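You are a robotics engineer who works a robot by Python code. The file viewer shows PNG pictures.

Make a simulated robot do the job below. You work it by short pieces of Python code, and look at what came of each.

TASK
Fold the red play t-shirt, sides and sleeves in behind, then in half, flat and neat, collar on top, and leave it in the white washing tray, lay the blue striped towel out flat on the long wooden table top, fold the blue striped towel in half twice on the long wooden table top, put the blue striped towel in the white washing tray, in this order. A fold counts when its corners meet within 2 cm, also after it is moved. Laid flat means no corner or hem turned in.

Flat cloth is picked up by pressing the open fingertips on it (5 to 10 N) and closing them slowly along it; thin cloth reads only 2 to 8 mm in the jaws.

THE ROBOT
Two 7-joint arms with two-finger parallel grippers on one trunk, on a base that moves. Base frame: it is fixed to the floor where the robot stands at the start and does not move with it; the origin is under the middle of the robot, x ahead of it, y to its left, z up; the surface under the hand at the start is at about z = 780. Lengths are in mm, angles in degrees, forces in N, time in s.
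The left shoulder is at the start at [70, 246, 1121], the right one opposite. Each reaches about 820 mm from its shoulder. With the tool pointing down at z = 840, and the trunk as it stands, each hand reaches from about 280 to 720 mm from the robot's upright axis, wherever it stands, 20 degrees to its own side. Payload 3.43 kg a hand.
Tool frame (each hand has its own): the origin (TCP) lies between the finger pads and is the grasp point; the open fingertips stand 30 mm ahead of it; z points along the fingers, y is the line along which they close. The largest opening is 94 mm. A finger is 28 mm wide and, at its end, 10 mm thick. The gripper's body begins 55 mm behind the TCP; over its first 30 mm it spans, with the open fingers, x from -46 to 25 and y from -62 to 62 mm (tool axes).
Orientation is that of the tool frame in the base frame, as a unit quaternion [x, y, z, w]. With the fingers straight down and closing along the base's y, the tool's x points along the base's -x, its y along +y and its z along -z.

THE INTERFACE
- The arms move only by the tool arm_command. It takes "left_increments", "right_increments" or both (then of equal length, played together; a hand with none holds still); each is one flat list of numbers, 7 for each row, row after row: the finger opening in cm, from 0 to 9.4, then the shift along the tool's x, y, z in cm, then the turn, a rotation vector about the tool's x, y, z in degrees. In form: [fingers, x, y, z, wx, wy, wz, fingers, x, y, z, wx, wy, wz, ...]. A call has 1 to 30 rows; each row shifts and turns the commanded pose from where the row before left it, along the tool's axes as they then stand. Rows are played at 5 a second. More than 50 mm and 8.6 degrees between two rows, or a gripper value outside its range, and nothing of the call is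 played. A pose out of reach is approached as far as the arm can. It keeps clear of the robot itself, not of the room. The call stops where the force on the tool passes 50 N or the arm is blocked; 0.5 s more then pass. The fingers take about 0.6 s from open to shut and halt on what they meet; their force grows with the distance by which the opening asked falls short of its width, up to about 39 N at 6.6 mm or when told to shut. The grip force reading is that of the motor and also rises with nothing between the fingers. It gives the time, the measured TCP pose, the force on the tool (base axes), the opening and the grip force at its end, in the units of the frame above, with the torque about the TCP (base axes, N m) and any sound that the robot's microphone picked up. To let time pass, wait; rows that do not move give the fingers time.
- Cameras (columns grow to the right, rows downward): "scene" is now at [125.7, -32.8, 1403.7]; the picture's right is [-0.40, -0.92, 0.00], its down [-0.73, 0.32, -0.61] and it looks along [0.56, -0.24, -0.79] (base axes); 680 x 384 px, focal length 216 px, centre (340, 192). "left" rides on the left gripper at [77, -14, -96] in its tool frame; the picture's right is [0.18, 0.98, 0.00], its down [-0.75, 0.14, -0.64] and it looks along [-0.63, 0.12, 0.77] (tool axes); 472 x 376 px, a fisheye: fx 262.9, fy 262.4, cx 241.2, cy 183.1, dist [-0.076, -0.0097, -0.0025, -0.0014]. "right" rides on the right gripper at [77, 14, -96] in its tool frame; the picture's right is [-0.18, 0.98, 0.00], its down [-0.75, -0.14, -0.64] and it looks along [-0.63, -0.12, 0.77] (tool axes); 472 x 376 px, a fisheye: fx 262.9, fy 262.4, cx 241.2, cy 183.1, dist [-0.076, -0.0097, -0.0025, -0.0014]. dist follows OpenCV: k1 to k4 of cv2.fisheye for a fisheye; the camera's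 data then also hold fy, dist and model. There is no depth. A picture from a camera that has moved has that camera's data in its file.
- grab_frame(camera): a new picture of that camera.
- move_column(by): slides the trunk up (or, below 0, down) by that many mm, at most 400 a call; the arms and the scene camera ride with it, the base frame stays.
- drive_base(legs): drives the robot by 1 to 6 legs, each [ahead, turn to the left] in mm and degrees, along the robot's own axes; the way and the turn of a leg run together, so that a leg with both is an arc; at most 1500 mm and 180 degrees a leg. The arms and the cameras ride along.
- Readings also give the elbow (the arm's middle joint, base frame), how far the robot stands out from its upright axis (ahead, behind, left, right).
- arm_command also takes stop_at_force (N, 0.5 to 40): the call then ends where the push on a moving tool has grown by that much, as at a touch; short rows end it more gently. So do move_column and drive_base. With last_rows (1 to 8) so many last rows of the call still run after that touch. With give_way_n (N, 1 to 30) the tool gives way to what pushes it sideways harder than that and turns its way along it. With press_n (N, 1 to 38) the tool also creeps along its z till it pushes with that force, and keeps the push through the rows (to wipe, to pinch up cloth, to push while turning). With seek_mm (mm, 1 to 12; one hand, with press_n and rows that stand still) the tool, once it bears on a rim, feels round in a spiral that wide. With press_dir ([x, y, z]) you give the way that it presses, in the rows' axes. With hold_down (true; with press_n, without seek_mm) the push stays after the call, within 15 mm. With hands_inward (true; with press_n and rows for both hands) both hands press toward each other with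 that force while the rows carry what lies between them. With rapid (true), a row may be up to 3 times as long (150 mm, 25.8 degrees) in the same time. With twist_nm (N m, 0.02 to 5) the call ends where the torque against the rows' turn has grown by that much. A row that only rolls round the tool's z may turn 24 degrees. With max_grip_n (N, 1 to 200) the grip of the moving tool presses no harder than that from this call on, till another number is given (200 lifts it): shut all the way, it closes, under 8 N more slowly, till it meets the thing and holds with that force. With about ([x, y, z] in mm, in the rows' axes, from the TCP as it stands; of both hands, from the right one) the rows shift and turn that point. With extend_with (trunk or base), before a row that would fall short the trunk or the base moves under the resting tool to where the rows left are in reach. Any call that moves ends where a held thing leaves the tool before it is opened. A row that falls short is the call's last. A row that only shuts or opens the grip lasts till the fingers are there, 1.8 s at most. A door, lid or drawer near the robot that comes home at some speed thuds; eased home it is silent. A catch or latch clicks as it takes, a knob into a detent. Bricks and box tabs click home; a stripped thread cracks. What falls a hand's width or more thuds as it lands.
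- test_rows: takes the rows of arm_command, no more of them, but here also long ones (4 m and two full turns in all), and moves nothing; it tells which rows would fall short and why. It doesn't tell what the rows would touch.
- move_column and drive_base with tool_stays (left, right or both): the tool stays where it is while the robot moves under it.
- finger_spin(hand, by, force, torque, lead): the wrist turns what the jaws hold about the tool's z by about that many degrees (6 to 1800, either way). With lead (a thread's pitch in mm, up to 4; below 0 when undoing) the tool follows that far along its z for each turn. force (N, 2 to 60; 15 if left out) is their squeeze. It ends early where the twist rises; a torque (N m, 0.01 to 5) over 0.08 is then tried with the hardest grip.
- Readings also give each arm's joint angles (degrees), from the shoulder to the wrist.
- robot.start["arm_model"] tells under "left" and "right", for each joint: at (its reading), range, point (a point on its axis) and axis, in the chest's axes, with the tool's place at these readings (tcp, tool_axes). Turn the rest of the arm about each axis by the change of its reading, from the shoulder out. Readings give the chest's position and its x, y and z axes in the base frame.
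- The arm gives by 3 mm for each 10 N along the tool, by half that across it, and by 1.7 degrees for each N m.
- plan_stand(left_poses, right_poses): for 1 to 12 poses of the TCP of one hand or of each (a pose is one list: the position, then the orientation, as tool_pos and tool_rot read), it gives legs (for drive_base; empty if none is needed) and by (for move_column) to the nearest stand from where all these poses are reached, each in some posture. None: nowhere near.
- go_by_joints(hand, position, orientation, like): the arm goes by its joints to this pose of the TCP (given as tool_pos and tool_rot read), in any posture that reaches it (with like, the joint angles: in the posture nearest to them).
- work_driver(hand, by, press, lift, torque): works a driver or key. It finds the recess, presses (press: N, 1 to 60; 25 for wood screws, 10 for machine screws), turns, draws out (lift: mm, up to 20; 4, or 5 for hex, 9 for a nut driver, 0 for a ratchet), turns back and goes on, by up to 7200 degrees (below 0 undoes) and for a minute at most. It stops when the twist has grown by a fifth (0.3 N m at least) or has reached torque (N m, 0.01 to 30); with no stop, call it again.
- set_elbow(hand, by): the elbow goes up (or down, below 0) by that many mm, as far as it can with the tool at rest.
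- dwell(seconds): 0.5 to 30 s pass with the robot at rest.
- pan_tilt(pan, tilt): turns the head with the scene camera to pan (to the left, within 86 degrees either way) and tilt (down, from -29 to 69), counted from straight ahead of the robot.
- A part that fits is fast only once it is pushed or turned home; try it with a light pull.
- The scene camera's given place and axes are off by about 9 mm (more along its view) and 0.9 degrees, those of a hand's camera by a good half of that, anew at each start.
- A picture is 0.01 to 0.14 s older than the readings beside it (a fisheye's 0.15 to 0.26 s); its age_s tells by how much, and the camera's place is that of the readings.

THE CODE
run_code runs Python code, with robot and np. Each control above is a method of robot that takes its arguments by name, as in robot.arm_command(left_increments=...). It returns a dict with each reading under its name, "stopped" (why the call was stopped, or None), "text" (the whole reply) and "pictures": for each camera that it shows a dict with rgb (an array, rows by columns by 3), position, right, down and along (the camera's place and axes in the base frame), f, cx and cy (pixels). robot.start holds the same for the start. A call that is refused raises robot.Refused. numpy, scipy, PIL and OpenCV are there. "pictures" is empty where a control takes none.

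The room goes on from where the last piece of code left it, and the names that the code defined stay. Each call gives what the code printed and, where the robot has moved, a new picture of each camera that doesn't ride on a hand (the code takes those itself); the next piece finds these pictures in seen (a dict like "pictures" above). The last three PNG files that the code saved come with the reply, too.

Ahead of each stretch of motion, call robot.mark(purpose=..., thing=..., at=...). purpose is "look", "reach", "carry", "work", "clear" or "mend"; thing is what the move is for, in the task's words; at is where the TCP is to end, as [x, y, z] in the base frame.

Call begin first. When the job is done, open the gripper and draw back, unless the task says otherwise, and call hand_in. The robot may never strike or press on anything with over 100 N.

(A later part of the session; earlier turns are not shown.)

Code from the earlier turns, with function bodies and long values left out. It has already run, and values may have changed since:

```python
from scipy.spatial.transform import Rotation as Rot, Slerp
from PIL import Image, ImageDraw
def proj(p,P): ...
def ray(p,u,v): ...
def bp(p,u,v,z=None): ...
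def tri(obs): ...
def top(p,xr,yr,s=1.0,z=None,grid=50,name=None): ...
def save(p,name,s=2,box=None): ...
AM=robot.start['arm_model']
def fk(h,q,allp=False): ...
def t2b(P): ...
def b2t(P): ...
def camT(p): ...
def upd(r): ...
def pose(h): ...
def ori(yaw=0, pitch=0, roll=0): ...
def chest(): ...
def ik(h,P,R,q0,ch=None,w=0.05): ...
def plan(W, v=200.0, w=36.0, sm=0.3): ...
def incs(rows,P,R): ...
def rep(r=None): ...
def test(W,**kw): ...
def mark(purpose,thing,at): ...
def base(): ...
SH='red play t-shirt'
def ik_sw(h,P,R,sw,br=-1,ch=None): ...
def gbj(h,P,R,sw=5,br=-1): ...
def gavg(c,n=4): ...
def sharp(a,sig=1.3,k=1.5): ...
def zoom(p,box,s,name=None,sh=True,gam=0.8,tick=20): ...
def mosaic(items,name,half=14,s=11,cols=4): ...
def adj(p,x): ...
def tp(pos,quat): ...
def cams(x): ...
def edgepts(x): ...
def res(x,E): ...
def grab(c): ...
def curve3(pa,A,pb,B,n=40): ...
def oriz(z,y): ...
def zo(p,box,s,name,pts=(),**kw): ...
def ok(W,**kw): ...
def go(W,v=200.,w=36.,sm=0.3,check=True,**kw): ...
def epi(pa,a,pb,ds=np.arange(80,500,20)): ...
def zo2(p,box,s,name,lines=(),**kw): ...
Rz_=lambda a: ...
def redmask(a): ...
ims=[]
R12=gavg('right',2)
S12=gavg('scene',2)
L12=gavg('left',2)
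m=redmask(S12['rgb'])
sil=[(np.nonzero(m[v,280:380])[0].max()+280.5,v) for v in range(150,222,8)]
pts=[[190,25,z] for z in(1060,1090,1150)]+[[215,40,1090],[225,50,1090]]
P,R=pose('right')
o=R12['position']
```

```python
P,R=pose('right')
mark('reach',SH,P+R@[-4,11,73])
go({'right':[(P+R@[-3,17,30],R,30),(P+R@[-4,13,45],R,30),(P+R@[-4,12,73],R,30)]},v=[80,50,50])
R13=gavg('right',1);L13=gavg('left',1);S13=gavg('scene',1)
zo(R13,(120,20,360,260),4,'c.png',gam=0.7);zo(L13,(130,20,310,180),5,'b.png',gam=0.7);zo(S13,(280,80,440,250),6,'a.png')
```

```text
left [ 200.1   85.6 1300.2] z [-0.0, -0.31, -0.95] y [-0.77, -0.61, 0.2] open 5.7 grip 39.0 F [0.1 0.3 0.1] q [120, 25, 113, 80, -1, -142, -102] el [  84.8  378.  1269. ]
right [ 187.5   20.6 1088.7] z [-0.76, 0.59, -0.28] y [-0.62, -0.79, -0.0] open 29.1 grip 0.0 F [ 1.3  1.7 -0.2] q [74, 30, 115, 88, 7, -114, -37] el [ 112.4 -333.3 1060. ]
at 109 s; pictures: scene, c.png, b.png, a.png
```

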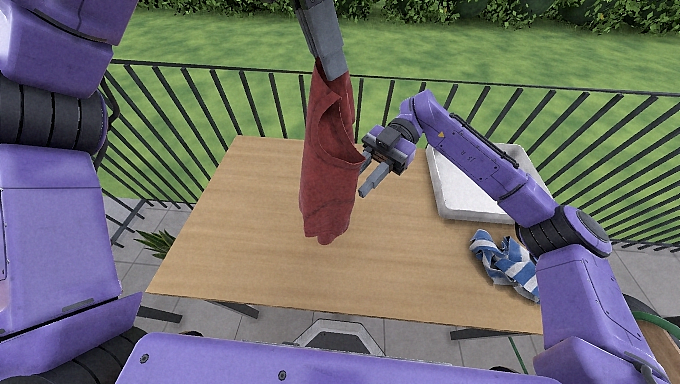

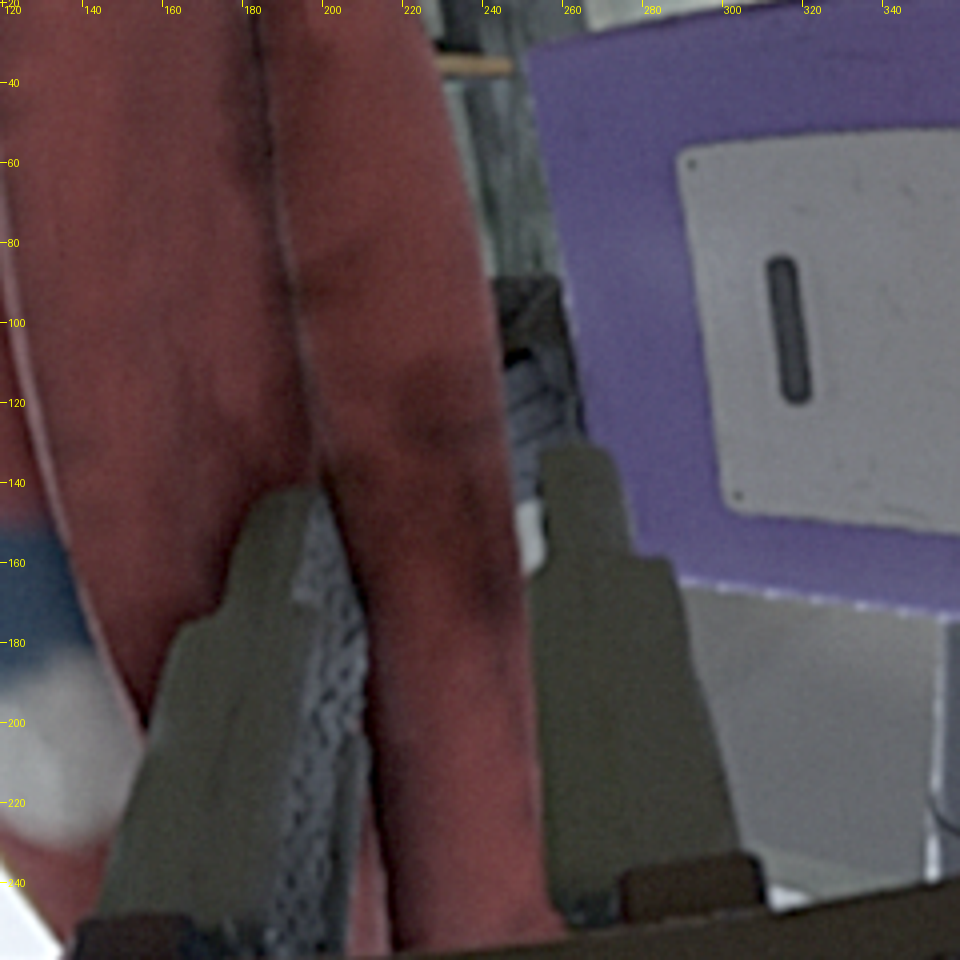

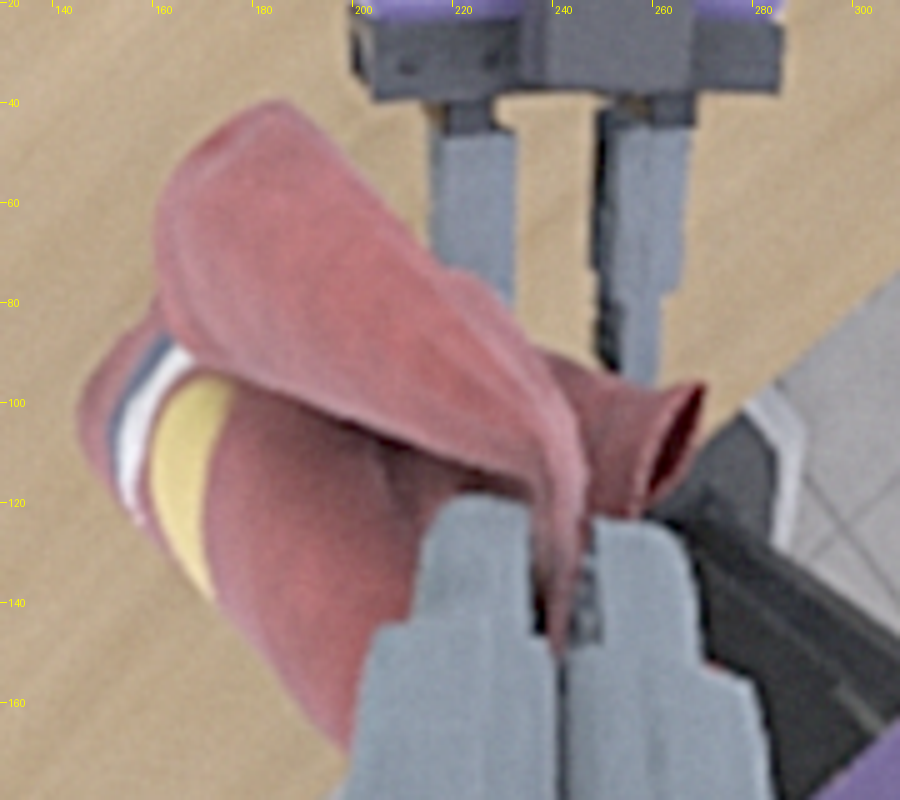

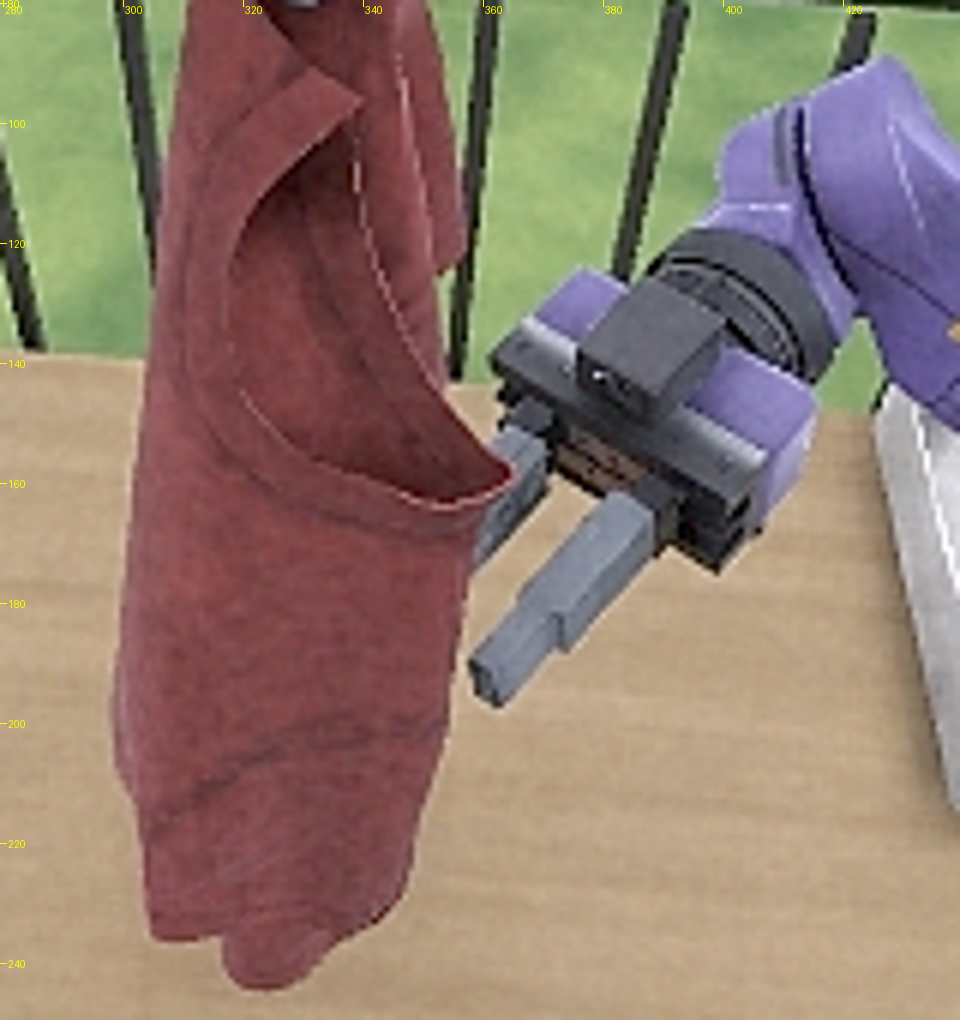

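```python
R13=gavg('right',1);L13=gavg('left',1);S13=gavg('scene',1)
m=redmask(S13['rgb']); sil=[(np.nonzero(m[v,280:380])[0].max()+280.5,v) for v in range(158,230,6)]
P,R=pose('right')
B=np.array(sil,float); t=np.linspace(0,len(B)-1,300); Bs=np.stack([np.interp(t,range(len(B)),B[:,i]) for i in(0,1)],1)
for a in [(240,230),(234,170),(228,130),(220,88),(212,40)]:
    o=[tri([(R13,*a),(S13,*b)]) for b in Bs]; i=np.argmin([e[1][0] for e in o]); print(a,o[i][0],R.T@(o[i][0]-P))
zo(R13,(120,20,360,260),4,'c.png',gam=0.6)
```

```text
(240, 230) [ 181.3   25.4 1116.6] [-28.9  -0.   -0.2]
(234, 170) [ 173.7   28.8 1084.5] [-0.4  2.  16.4]
(228, 130) [ 171.6   29.7 1063.4] [19.2  2.7 24.5]
(220, 88) [ 172.1   29.2 1041.4] [40.6  2.8 29.9]
(212, 40) [ 169.4   31.1 1015.1] [64.9  2.9 40.4]
at 109 s; pictures: c.png
```

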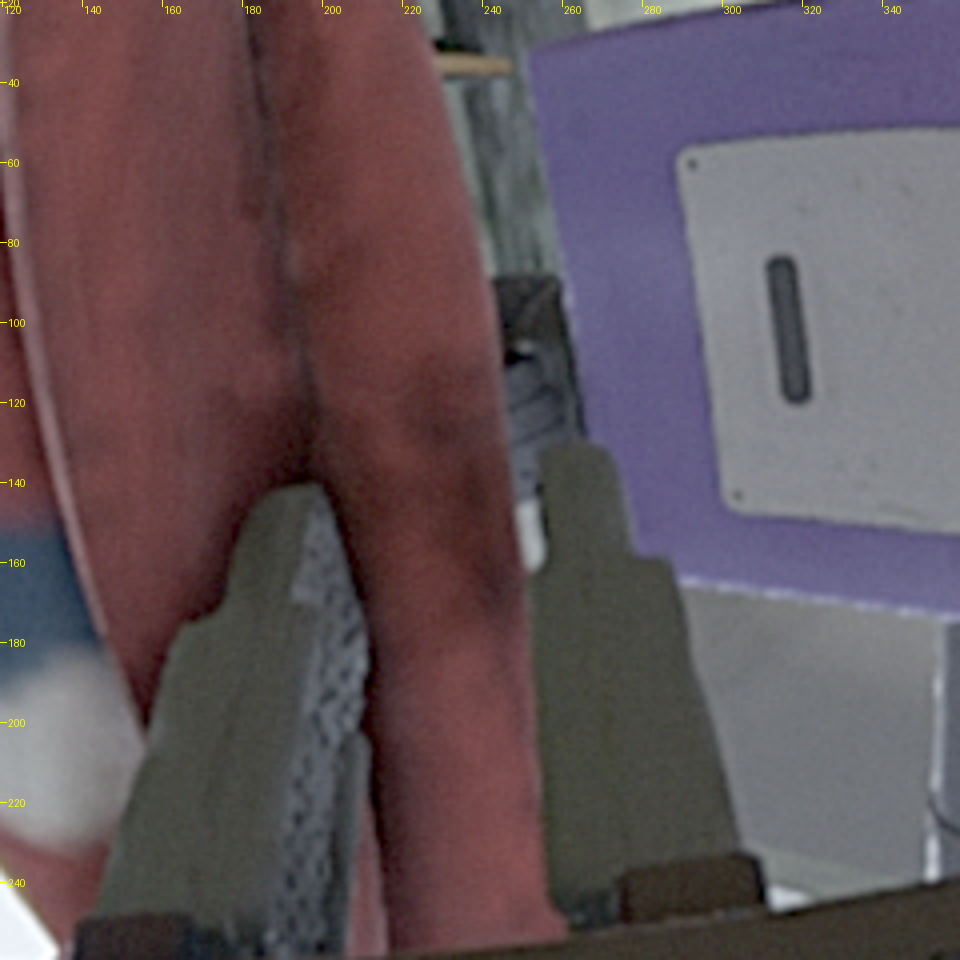

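```python
mark('reach',SH,P+R@[0,3,17])
go({'right':[(P+R@[0,3,17],R,30),(None,None,0,0.5),(None,None,0,0.3)]},v=50)
R13=gavg('right',1);S13=gavg('scene',1)
zo(R13,(120,20,360,260),4,'c.png',gam=0.6);zo(S13,(280,80,440,250),6,'a.png')
```

```text
left [ 200.1   85.5 1300.2] z [-0.0, -0.31, -0.95] y [-0.77, -0.61, 0.2] open 5.7 grip 38.8 F [ 0.2  0.3 -0.4] q [120, 25, 113, 80, -1, -142, -102] el [  84.8  378.  1269. ]
right [ 173.    28.6 1083.4] z [-0.76, 0.59, -0.28] y [-0.62, -0.79, 0.0] open 2.4 grip 39.2 F [ 0.7  1.5 -0.4] q [73, 31, 114, 92, 5, -110, -39] el [ 110.1 -336.1 1055. ]
at 112 s; pictures: scene, c.png, a.png
```

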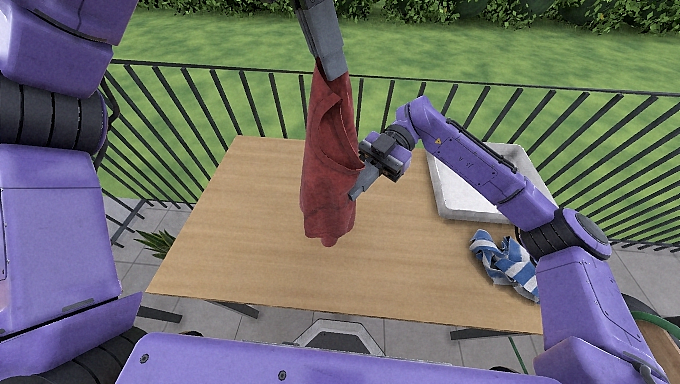

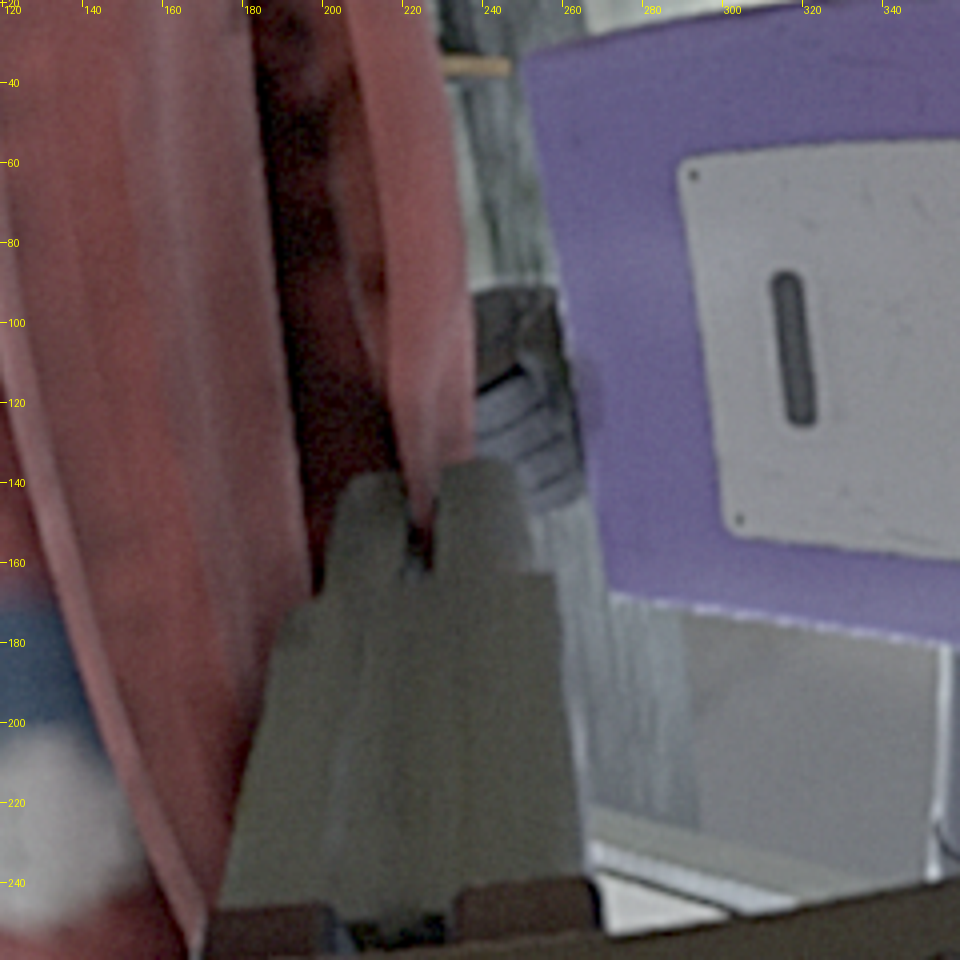

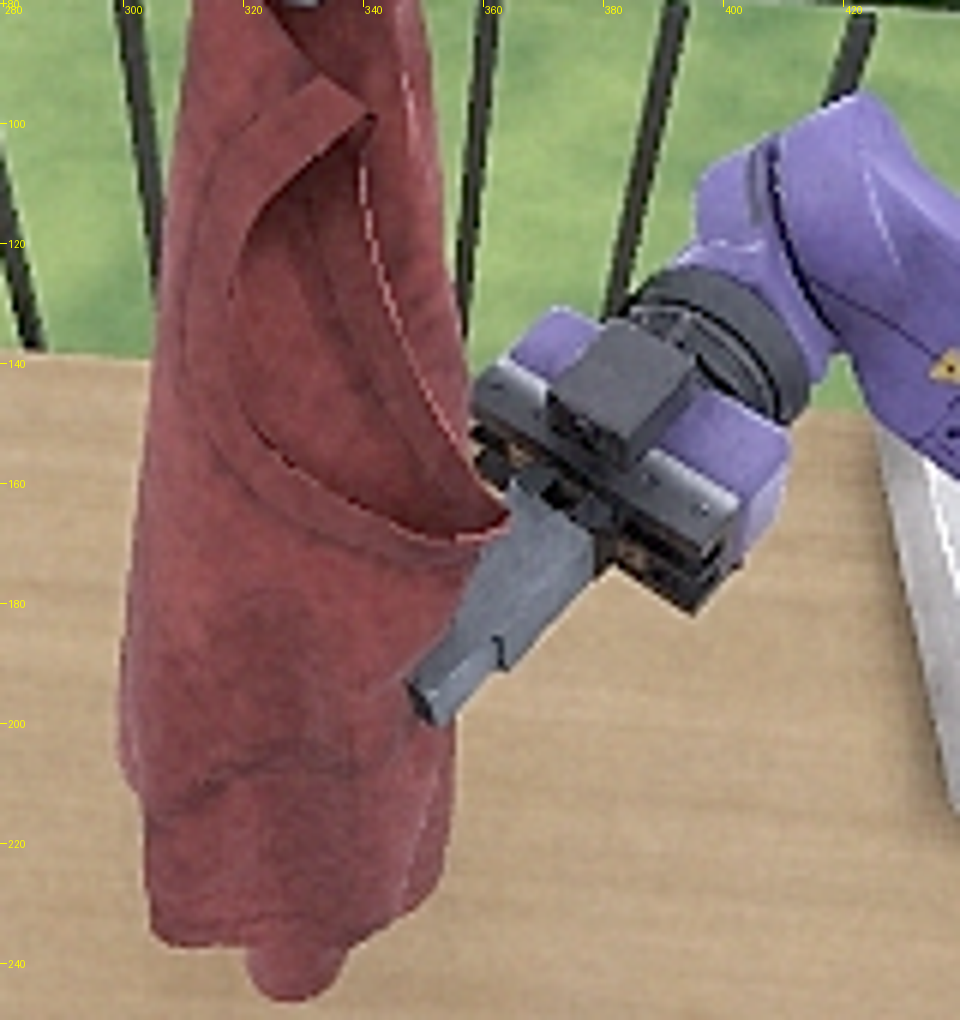

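```python
def lim(h,P,R,sws=(-20,0,20,45),ch=None):
    lo,hi=np.array(AM[h]['range']).T; out=[]
    for sw in sws:
        q,e,el=ik_sw(h,P,R,sw,ch=ch); mg=np.minimum(q-lo,hi-q); out.append(f'sw{sw}: e{e:.0f} m{mg.min():.0f}(j{mg.argmin()+1}) el{el.round().astype(int).tolist()}')
    print(h,np.round(P).tolist(),' | '.join(out))
def tilt(R,ax,a): return Rot.from_rotvec(np.radians(a)*np.array(ax,float)).as_matrix()@R
for Y,z,a in((-200,1190,0),(-100,1050,15),(140,810,20),(140,805,40),(110,805,40)):
    lim('left',[385,Y,z],tilt(ori(-180,-12),[1,0,0],-a)); lim('right',[170,Y,z],tilt(ori(0,5),[1,0,0],-a))
```

```text
left [385, -200, 1190] sw-20: e100 m0(j2) el[85, 142, 1229] | sw0: e100 m0(j2) el[82, 142, 1234] | sw20: e100 m0(j2) el[80, 142, 1240] | sw45: e100 m0(j2) el[76, 142, 1247]
right [170, -200, 1190] sw-20: e1 m-15(j6) el[20, -442, 1189] | sw0: e0 m18(j6) el[-13, -449, 1227] | sw20: e0 m9(j1) el[-68, -436, 1289] | sw45: e1 m0(j1) el[-88, -422, 1314]
left [385, -100, 1050] sw-20: e0 m10(j2) el[129, 190, 1143] | sw0: e0 m12(j2) el[127, 197, 1171] | sw20: e0 m11(j2) el[120, 195, 1199] | sw45: e0 m8(j2) el[105, 182, 1229]
right [170, -100, 1050] sw-20: e1 m-15(j6) el[100, -369, 1136] | sw0: e0 m11(j6) el[93, -374, 1165] | sw20: e0 m22(j4) el[62, -374, 1248] | sw45: e0 m21(j1) el[8, -335, 1336]
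left [385, 140, 810] sw-20: e0 m36(j3) el[84, 413, 1002] | sw0: e0 m56(j7) el[101, 421, 1060] | sw20: e0 m51(j7) el[115, 408, 1118] | sw45: e0 m35(j7) el[126, 365, 1181]
right [170, 140, 810] sw-20: e0 m12(j2) el[109, -128, 1006] | sw0: e0 m11(j2) el[126, -122, 1061] | sw20: e0 m7(j2) el[126, -104, 1117] | sw45: e1 m0(j2) el[108, -75, 1169]
left [385, 140, 805] sw-20: e0 m33(j3) el[62, 434, 987] | sw0: e0 m32(j7) el[82, 444, 1043] | sw20: e0 m18(j7) el[101, 433, 1099] | sw45: e0 m-4(j7) el[120, 392, 1158]
right [170, 140, 805] sw-20: e7 m-15(j6) el[85, -70, 1010] | sw0: e9 m0(j2) el[91, -70, 1025] | sw20: e12 m0(j2) el[98, -71, 1043] | sw45: e16 m0(j2) el[103, -71, 1059]
left [385, 110, 805] sw-20: e0 m35(j3) el[72, 420, 988] | sw0: e0 m35(j7) el[92, 428, 1043] | sw20: e0 m22(j7) el[110, 416, 1098] | sw45: e0 m-7(j7) el[127, 374, 1157]
right [170, 110, 805] sw-20: e1 m-15(j6) el[99, -94, 1013] | sw0: e0 m4(j2) el[107, -88, 1043] | sw20: e0 m0(j2) el[109, -73, 1086] | sw45: e5 m0(j2) el[111, -73, 1098]
at 112 s; pictures: none, as the robot has not moved
```

```python
def tcp(tip,R): return np.array(tip,float)-30*R[:,2]
RL1=ori(-190,0); RR1=ori(115,55)
RL2=oriz([0.25,-0.35,-0.9],[0.5,-0.85,0]); RR2=oriz([0.35,0.0,-0.93],[-0.5,0.85,0])
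print(np.degrees(Rot.from_matrix(pose('left')[1].T@RL2).magnitude()),RL2[:,0],RR2[:,0])
tl=np.array([340,85,1205.]); tr=np.array([165,-20,1205.])
RL1=Slerp([0,1],Rot.from_matrix([pose('left')[1],RL2]))(.5).as_matrix()
RR1=ori(95,45)
W={'left':[(tcp([270,90,1250],RL1),RL1,0),(tcp(tl,RL2),RL2,0)],'right':[(tcp([155,-10,1130],RR1),RR1,0),(tcp(tr,RR2),RR2,0)]}
pl=plan(W,v=150,w=36)
print([round(np.linalg.norm((a[0]+30*a[1][:,2])-(b[0]+30*b[1][:,2]))) for a,b in zip(pl['left'],pl['right'])])
print([round(np.linalg.norm((a[0]-150*a[1][:,2])-(b[0]-150*b[1][:,2]))) for a,b in zip(pl['left'],pl['right'])])
P,R=pose('left');P2,R2_=pose('right');print(np.linalg.norm(P+30*R[:,2]-P2-30*R2_[:,2]))
test(W)
```

```text
78.74173588760505 [0.9 0.5 0. ] [-0.8 -0.5 -0.3]
[203, 198, 194, 191, 189, 188, 189, 192, 192, 189, 186, 184, 184, 184, 185, 188, 192, 197, 202, 204]
[378, 369, 360, 354, 349, 346, 345, 344, 340, 332, 323, 314, 306, 297, 289, 281, 273, 265, 259, 256]
204.92774138222546
every row is in reach
at 112 s; pictures: scene
```

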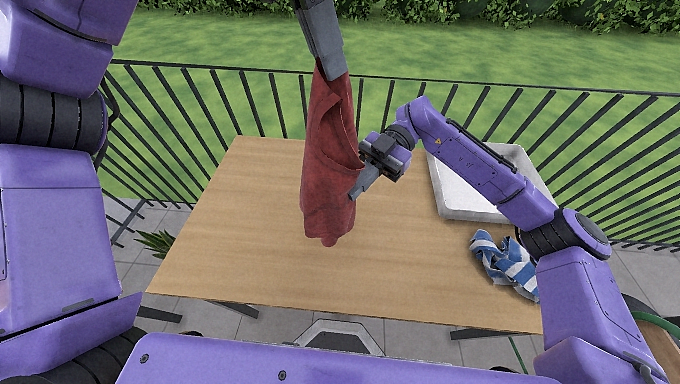

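```python
mark('work',SH,tcp(tl,RL2))
go(W,v=150,w=36)
upd(robot.dwell(seconds=1.5))
S14=gavg('scene',1);L14=gavg('left',1);R14=gavg('right',1)
zoom(S14,(220,20,460,290),4,'a.png');zoom(L14,(60,0,420,280),3,'b.png');zoom(R14,(60,0,420,280),3,'c.png')
```

```text
left [ 332.1   95.  1232.3] z [0.25, -0.35, -0.9] y [0.44, -0.79, 0.43] open 5.4 grip 39.1 F [0.3 0.5 1.6] q [117, 27, 99, 76, -35, -110, -60] el [  90.6  389.3 1250. ]
right [ 153.7  -20.9 1233.5] z [0.36, 0.0, -0.93] y [-0.45, 0.88, -0.17] open 2.4 grip 38.7 F [ 0.3 -0.9 -1. ] q [143, 32, 88, 108, -19, -118, 88] el [  12.3 -339.  1331. ]
at 120 s; pictures: scene, a.png, b.png, c.png
```

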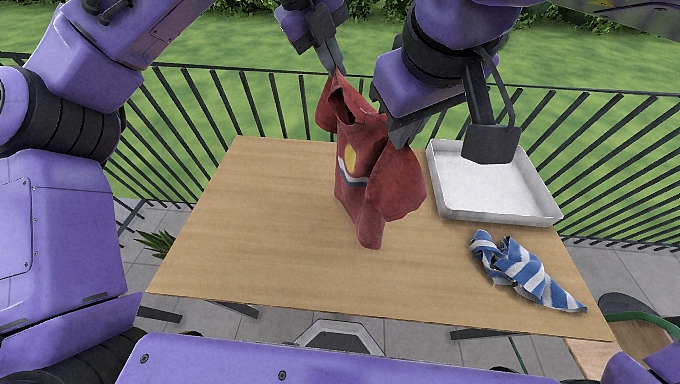

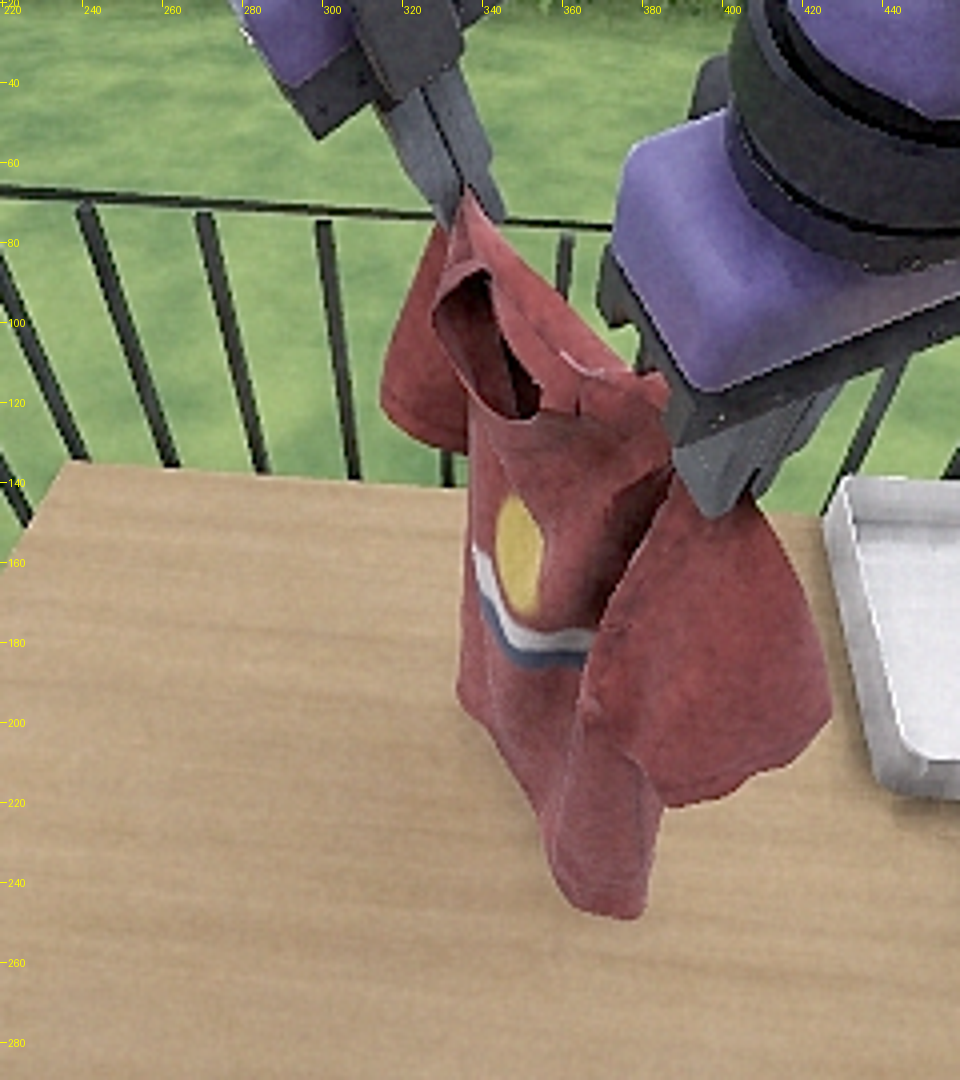

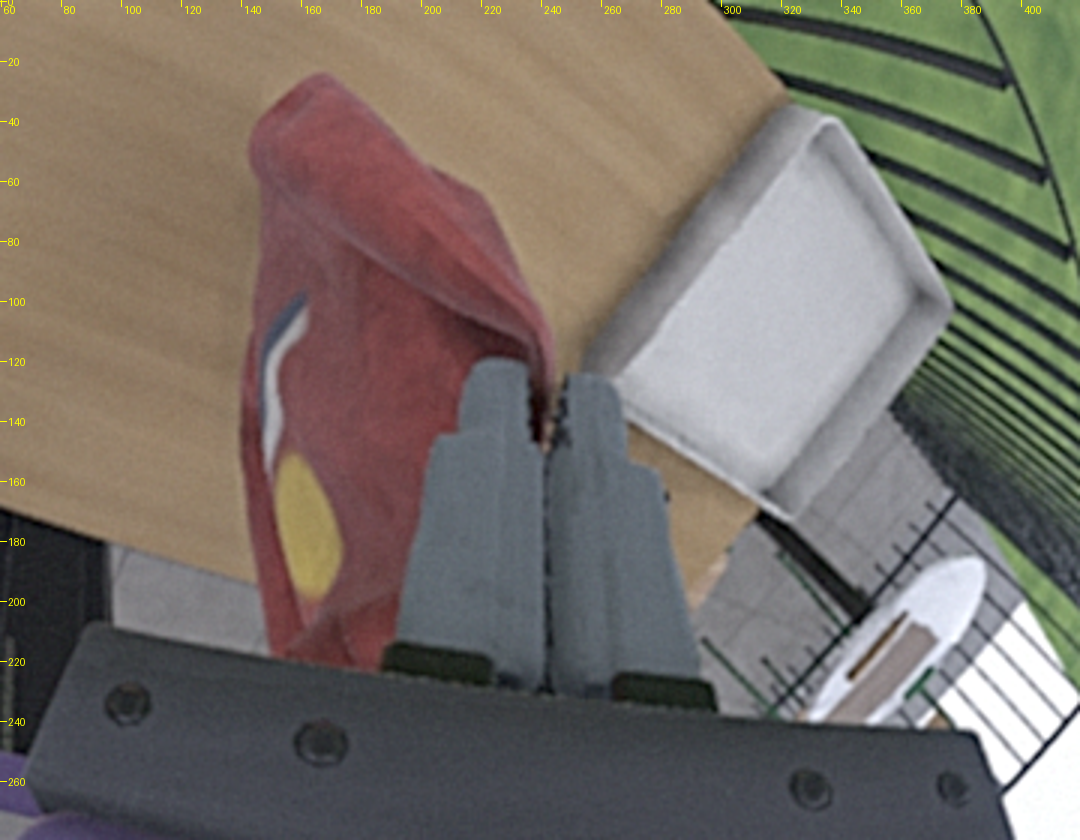

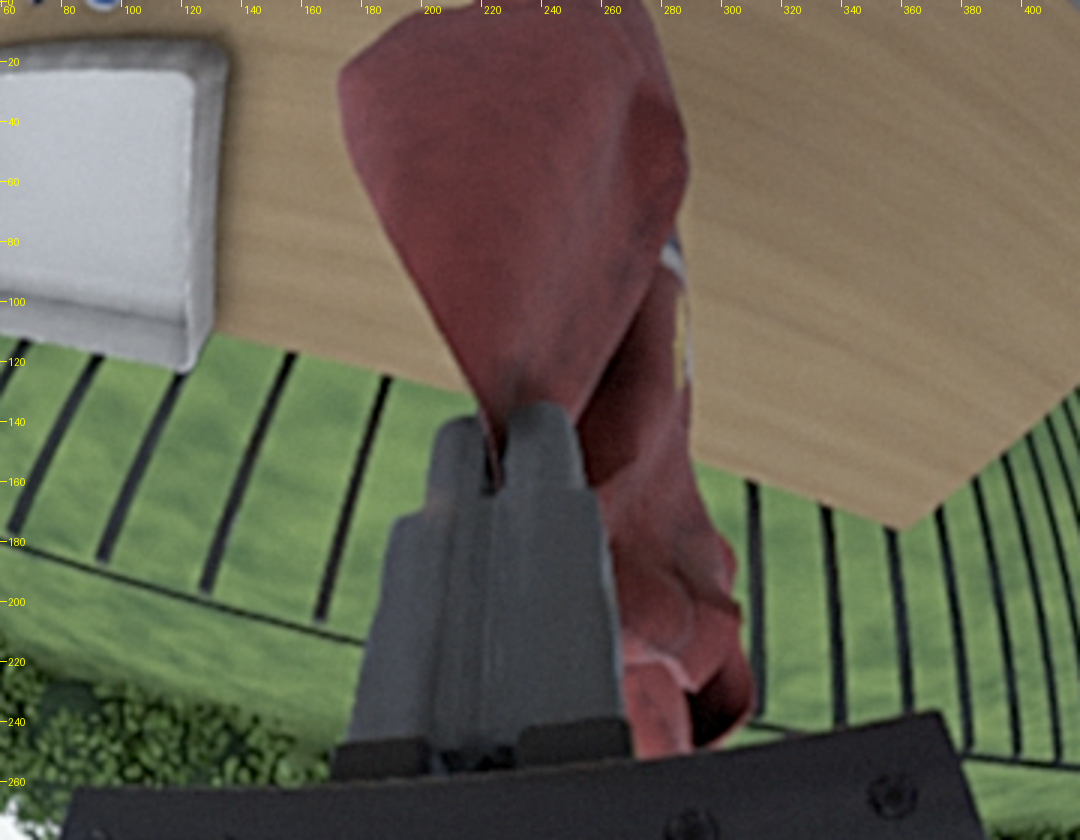

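```python
RL3=oriz([0.35,-0.45,-0.82],[0.0,-1,0]); RR3=oriz([0.30,-0.15,-0.93],[0,1,0])
tl=np.array([382,-150,1200.]); tr=np.array([142,-150,1200.])
lim('left',tcp(tl,RL3),RL3); lim('right',tcp(tr,RR3),RR3)
W={'left':[(tcp(tl,RL3),RL3,0)],'right':[(tcp(tr,RR3),RR3,0)]}
mark('carry',SH,tcp(tl,RL3))
go(W,v=130,w=30)
upd(robot.dwell(seconds=1.5)); rep()
S15=gavg('scene',1);L15=gavg('left',1);R15=gavg('right',1)
zoom(S15,(340,20,600,290),4,'a.png');zoom(L15,(60,0,420,280),3,'b.png');zoom(R15,(60,0,420,280),3,'c.png')
```

```text
left [371.0, -136.0, 1225.0] sw-20: e0 m4(j2) el[99, 164, 1225] | sw0: e0 m6(j2) el[95, 171, 1241] | sw20: e0 m7(j2) el[86, 173, 1258] | sw45: e0 m5(j2) el[72, 168, 1276]
right [133.0, -145.0, 1228.0] sw-20: e2 m-15(j6) el[28, -409, 1248] | sw0: e0 m-15(j6) el[27, -409, 1249] | sw20: e0 m23(j6) el[-24, -416, 1290] | sw45: e0 m0(j1) el[-91, -400, 1337]
left [ 371.8 -136.5 1224.1] z [0.35, -0.45, -0.82] y [-0.17, -0.89, 0.42] open 5.4 grip 39.5 F [0.7 0.7 1.3] q [115, -16, 105, 31, -55, -95, -105] el [  94.8  172.3 1241. ]
right [ 133.3 -145.7 1228. ] z [0.3, -0.15, -0.94] y [0.04, 0.99, -0.15] open 2.4 grip 38.9 F [ 0.3 -1.2 -0.7] q [156, 49, 75, 118, -8, -131, 114] el [ -51.9 -410.8 1312. ]
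left [ 371.1 -136.3 1224.2] z [0.35, -0.45, -0.82] y [-0.17, -0.89, 0.42] open 5.4 grip 38.7 F [0.3 1.1 1.5] q [115, -16, 105, 31, -55, -95, -104] el [  94.8  172.3 1241. ]
right [ 132.5 -145.  1228.7] z [0.3, -0.15, -0.94] y [0.04, 0.99, -0.15] open 2.4 grip 39.2 F [ 0.1 -0.9 -0.7] q [157, 49, 75, 118, -8, -131, 114] el [ -52.8 -411.2 1312. ]
at 126 s; pictures: scene, a.png, b.png, c.png
```

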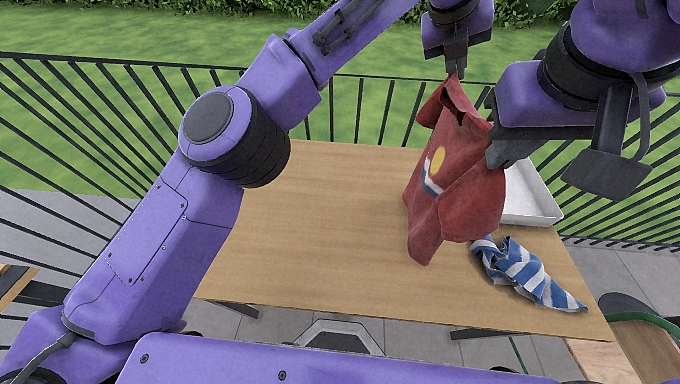

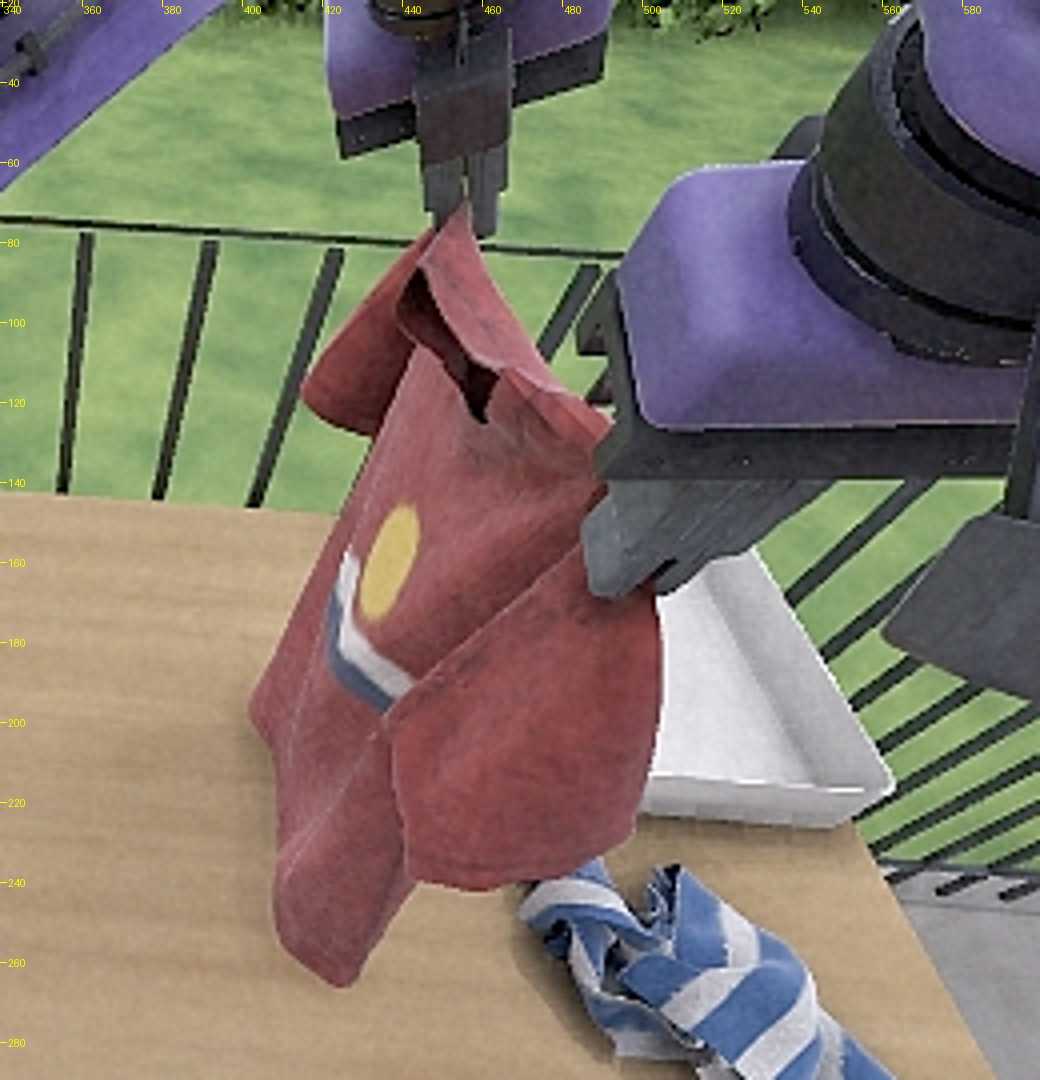

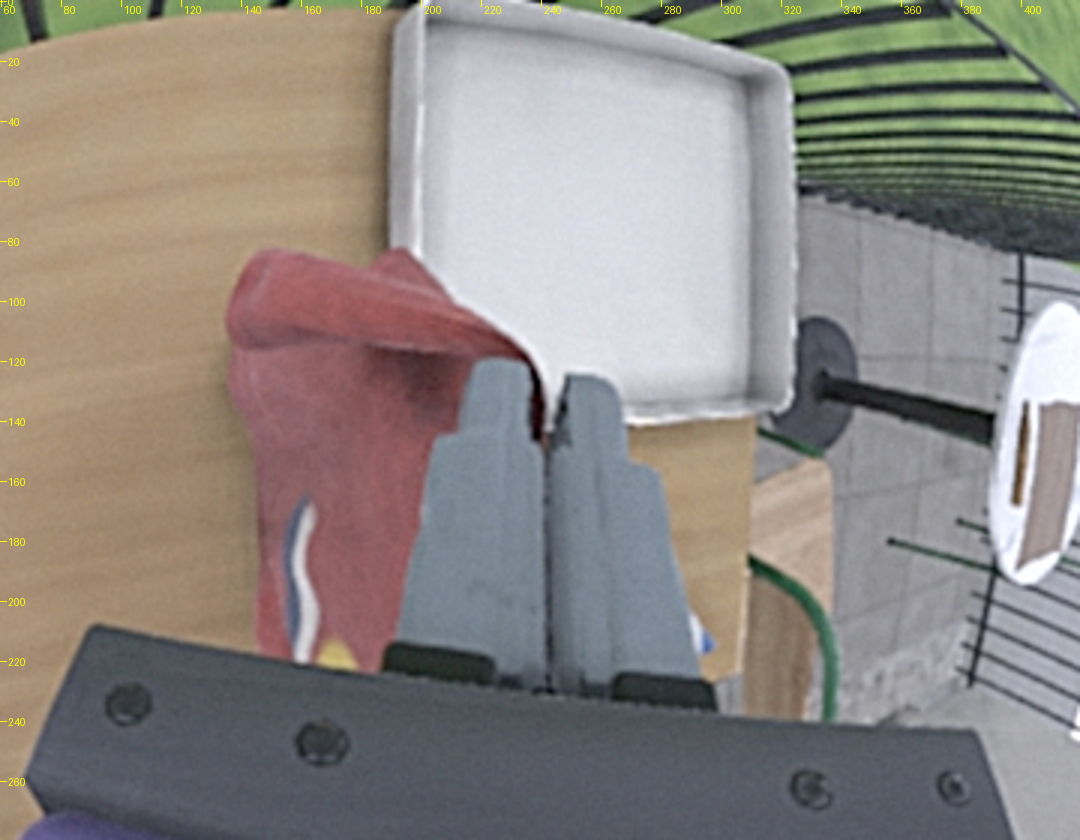

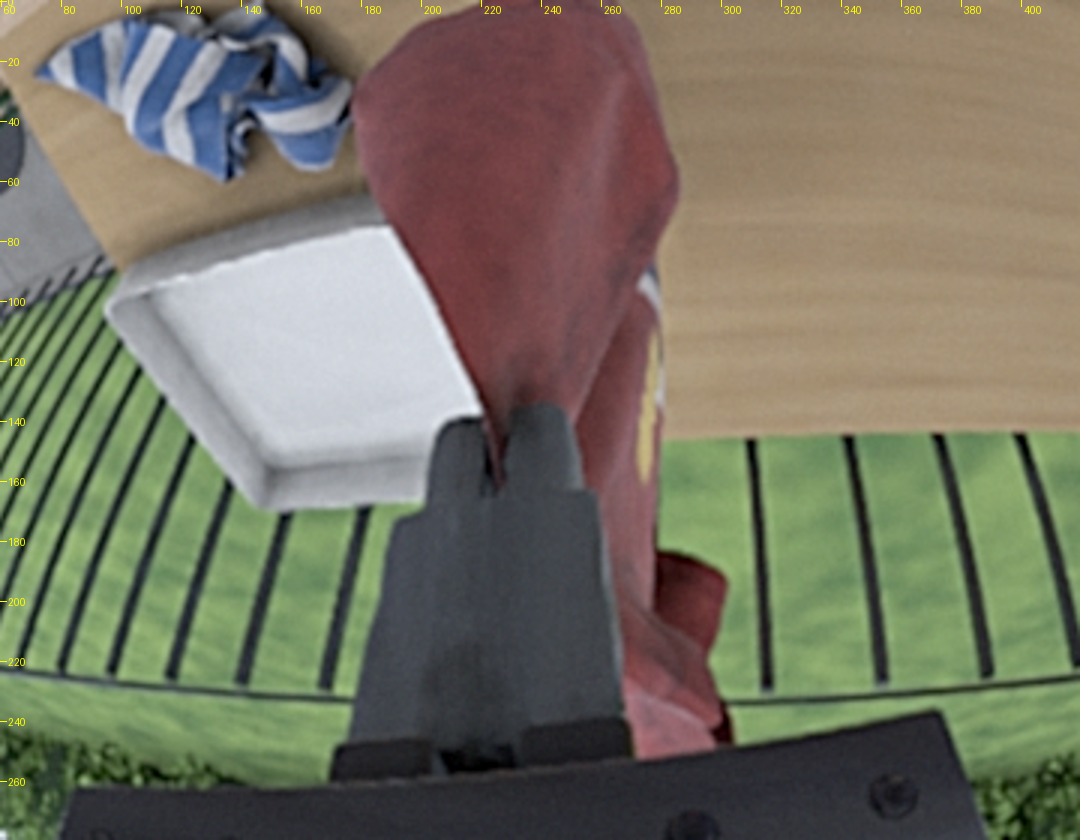

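```python
print(tri([(S15,402,198),(L15,137,127)]))
for X in(110,130,150): 
    o=S15['position'];d=ray(S15,425,266);print(o+d*(X-o[0])/d[0])
def chb(X,Y,hd,z=1121): return (np.array([X,Y,z],float),Rz_(hd))
for ch_ in (chb(-212,36,0),chb(-212,36,12),chb(-172,44,12),chb(-150,50,15)):
    print(ch_[0],)
    for Y,a in((250,0),(250,25)):
        RL=tilt(ori(-180,-8),[1,0,0],-35);RR=tilt(ori(0,5),[1,0,0],-a)
        lim('left',tcp([392,Y,790],RL),RL,(-10,15),ch_); lim('right',tcp([130,Y,790],RR),RR,(-10,15),ch_)
```

```text
(array([ 351.6, -138.5,  806.5]), [1.2145010480370193, 1.2145010480370495])
[ 110.  -166.9  853.3]
[ 130.  -187.9  796.7]
[ 150.  -208.8  740.2]
[-212.   36. 1121.]
left [388.0, 267.0, 814.0] sw-10: e0 m28(j7) el[48, 481, 1025] | sw15: e0 m16(j7) el[68, 482, 1093]
right [127.0, 250.0, 820.0] sw-10: e0 m3(j2) el[108, -84, 1043] | sw15: e0 m0(j2) el[113, -71, 1109]
left [388.0, 267.0, 814.0] sw-10: e0 m28(j7) el[48, 481, 1025] | sw15: e0 m16(j7) el[68, 482, 1093]
right [127.0, 263.0, 817.0] sw-10: e67 m0(j2) el[89, -70, 1013] | sw15: e67 m0(j2) el[93, -70, 1023]
[-212.   36. 1121.]
left [388.0, 267.0, 814.0] sw-10: e0 m22(j7) el[38, 441, 1032] | sw15: e0 m12(j7) el[51, 441, 1080]
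right [127.0, 250.0, 820.0] sw-10: e0 m18(j2) el[164, -80, 1039] | sw15: e0 m14(j2) el[169, -62, 1119]
left [388.0, 267.0, 814.0] sw-10: e0 m22(j7) el[38, 441, 1032] | sw15: e0 m12(j7) el[51, 441, 1080]
right [127.0, 263.0, 817.0] sw-10: e11 m0(j2) el[112, -3, 1032] | sw15: e14 m0(j2) el[120, -2, 1059]
[-172.   44. 1121.]
left [388.0, 267.0, 814.0] sw-10: e0 m29(j7) el[49, 484, 1026] | sw15: e0 m17(j7) el[68, 484, 1091]
right [127.0, 250.0, 820.0] sw-10: e0 m18(j2) el[203, -72, 1038] | sw15: e0 m14(j2) el[207, -51, 1123]
left [388.0, 267.0, 814.0] sw-10: e0 m29(j7) el[49, 484, 1026] | sw15: e0 m17(j7) el[68, 484, 1091]
right [127.0, 263.0, 817.0] sw-10: e6 m0(j2) el[151, 4, 1028] | sw15: e10 m0(j2) el[161, 6, 1059]
[-150.   50. 1121.]
left [388.0, 267.0, 814.0] sw-10: e0 m30(j7) el[53, 495, 1025] | sw15: e0 m18(j7) el[73, 495, 1093]
right [127.0, 250.0, 820.0] sw-10: e0 m20(j7) el[237, -60, 1036] | sw15: e0 m16(j2) el[240, -37, 1127]
left [388.0, 267.0, 814.0] sw-10: e0 m30(j7) el[53, 495, 1025] | sw15: e0 m18(j7) el[73, 495, 1093]
right [127.0, 263.0, 817.0] sw-10: e0 m3(j2) el[186, 19, 1035] | sw15: e2 m0(j2) el[190, 30, 1089]
at 126 s; pictures: none, as the robot has not moved
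```

```python
RLe=tilt(ori(-180,-8),[1,0,0],-30);RRe=tilt(ori(0,5),[1,0,0],-3)
path=[(-130,1167),(-60,1115),(40,1015),(120,925)]
fr=[0.08,0.3,0.6,0.85]
sl=Slerp([0,1],Rot.from_matrix([pose('left')[1],RLe]));sr=Slerp([0,1],Rot.from_matrix([pose('right')[1],RRe]))
W={'left':[],'right':[]}
for (Y,z),f in zip(path,fr):
    a=sl(f).as_matrix();b=sr(f).as_matrix()
    W['left'].append((tcp([391,Y,z],a),a,0));W['right'].append((tcp([132,Y,z],b),b,0))
mark('carry',SH,tcp([391,230,795],RLe))
go(W,v=[80,130,140,140],w=30)
S16=gavg('scene',1);L16=gavg('left',1);R16=gavg('right',1)
zoom(S16,(220,100,500,320),4,'a.png');zoom(L16,(40,0,440,280),2.5,'b.png');zoom(R16,(40,0,440,280),2.5,'c.png')
```

```text
left [387.  136.5 952. ] z [0.16, -0.48, -0.86] y [-0.03, -0.87, 0.49] open 5.4 grip 39.0 F [-0.9 -0.3  1.6] q [81, 38, 102, 84, -60, -80, -114] el [  95.7  439.2 1089. ]
right [130.4 122.7 955.3] z [0.12, -0.07, -0.99] y [0.01, 1.0, -0.07] open 2.4 grip 38.9 F [ 1.3 -0.6  0.1] q [120, 0, 73, 105, -45, -86, 123] el [ 110.8 -180.5 1258. ]
at 132 s; pictures: scene, a.png, b.png, c.png
```

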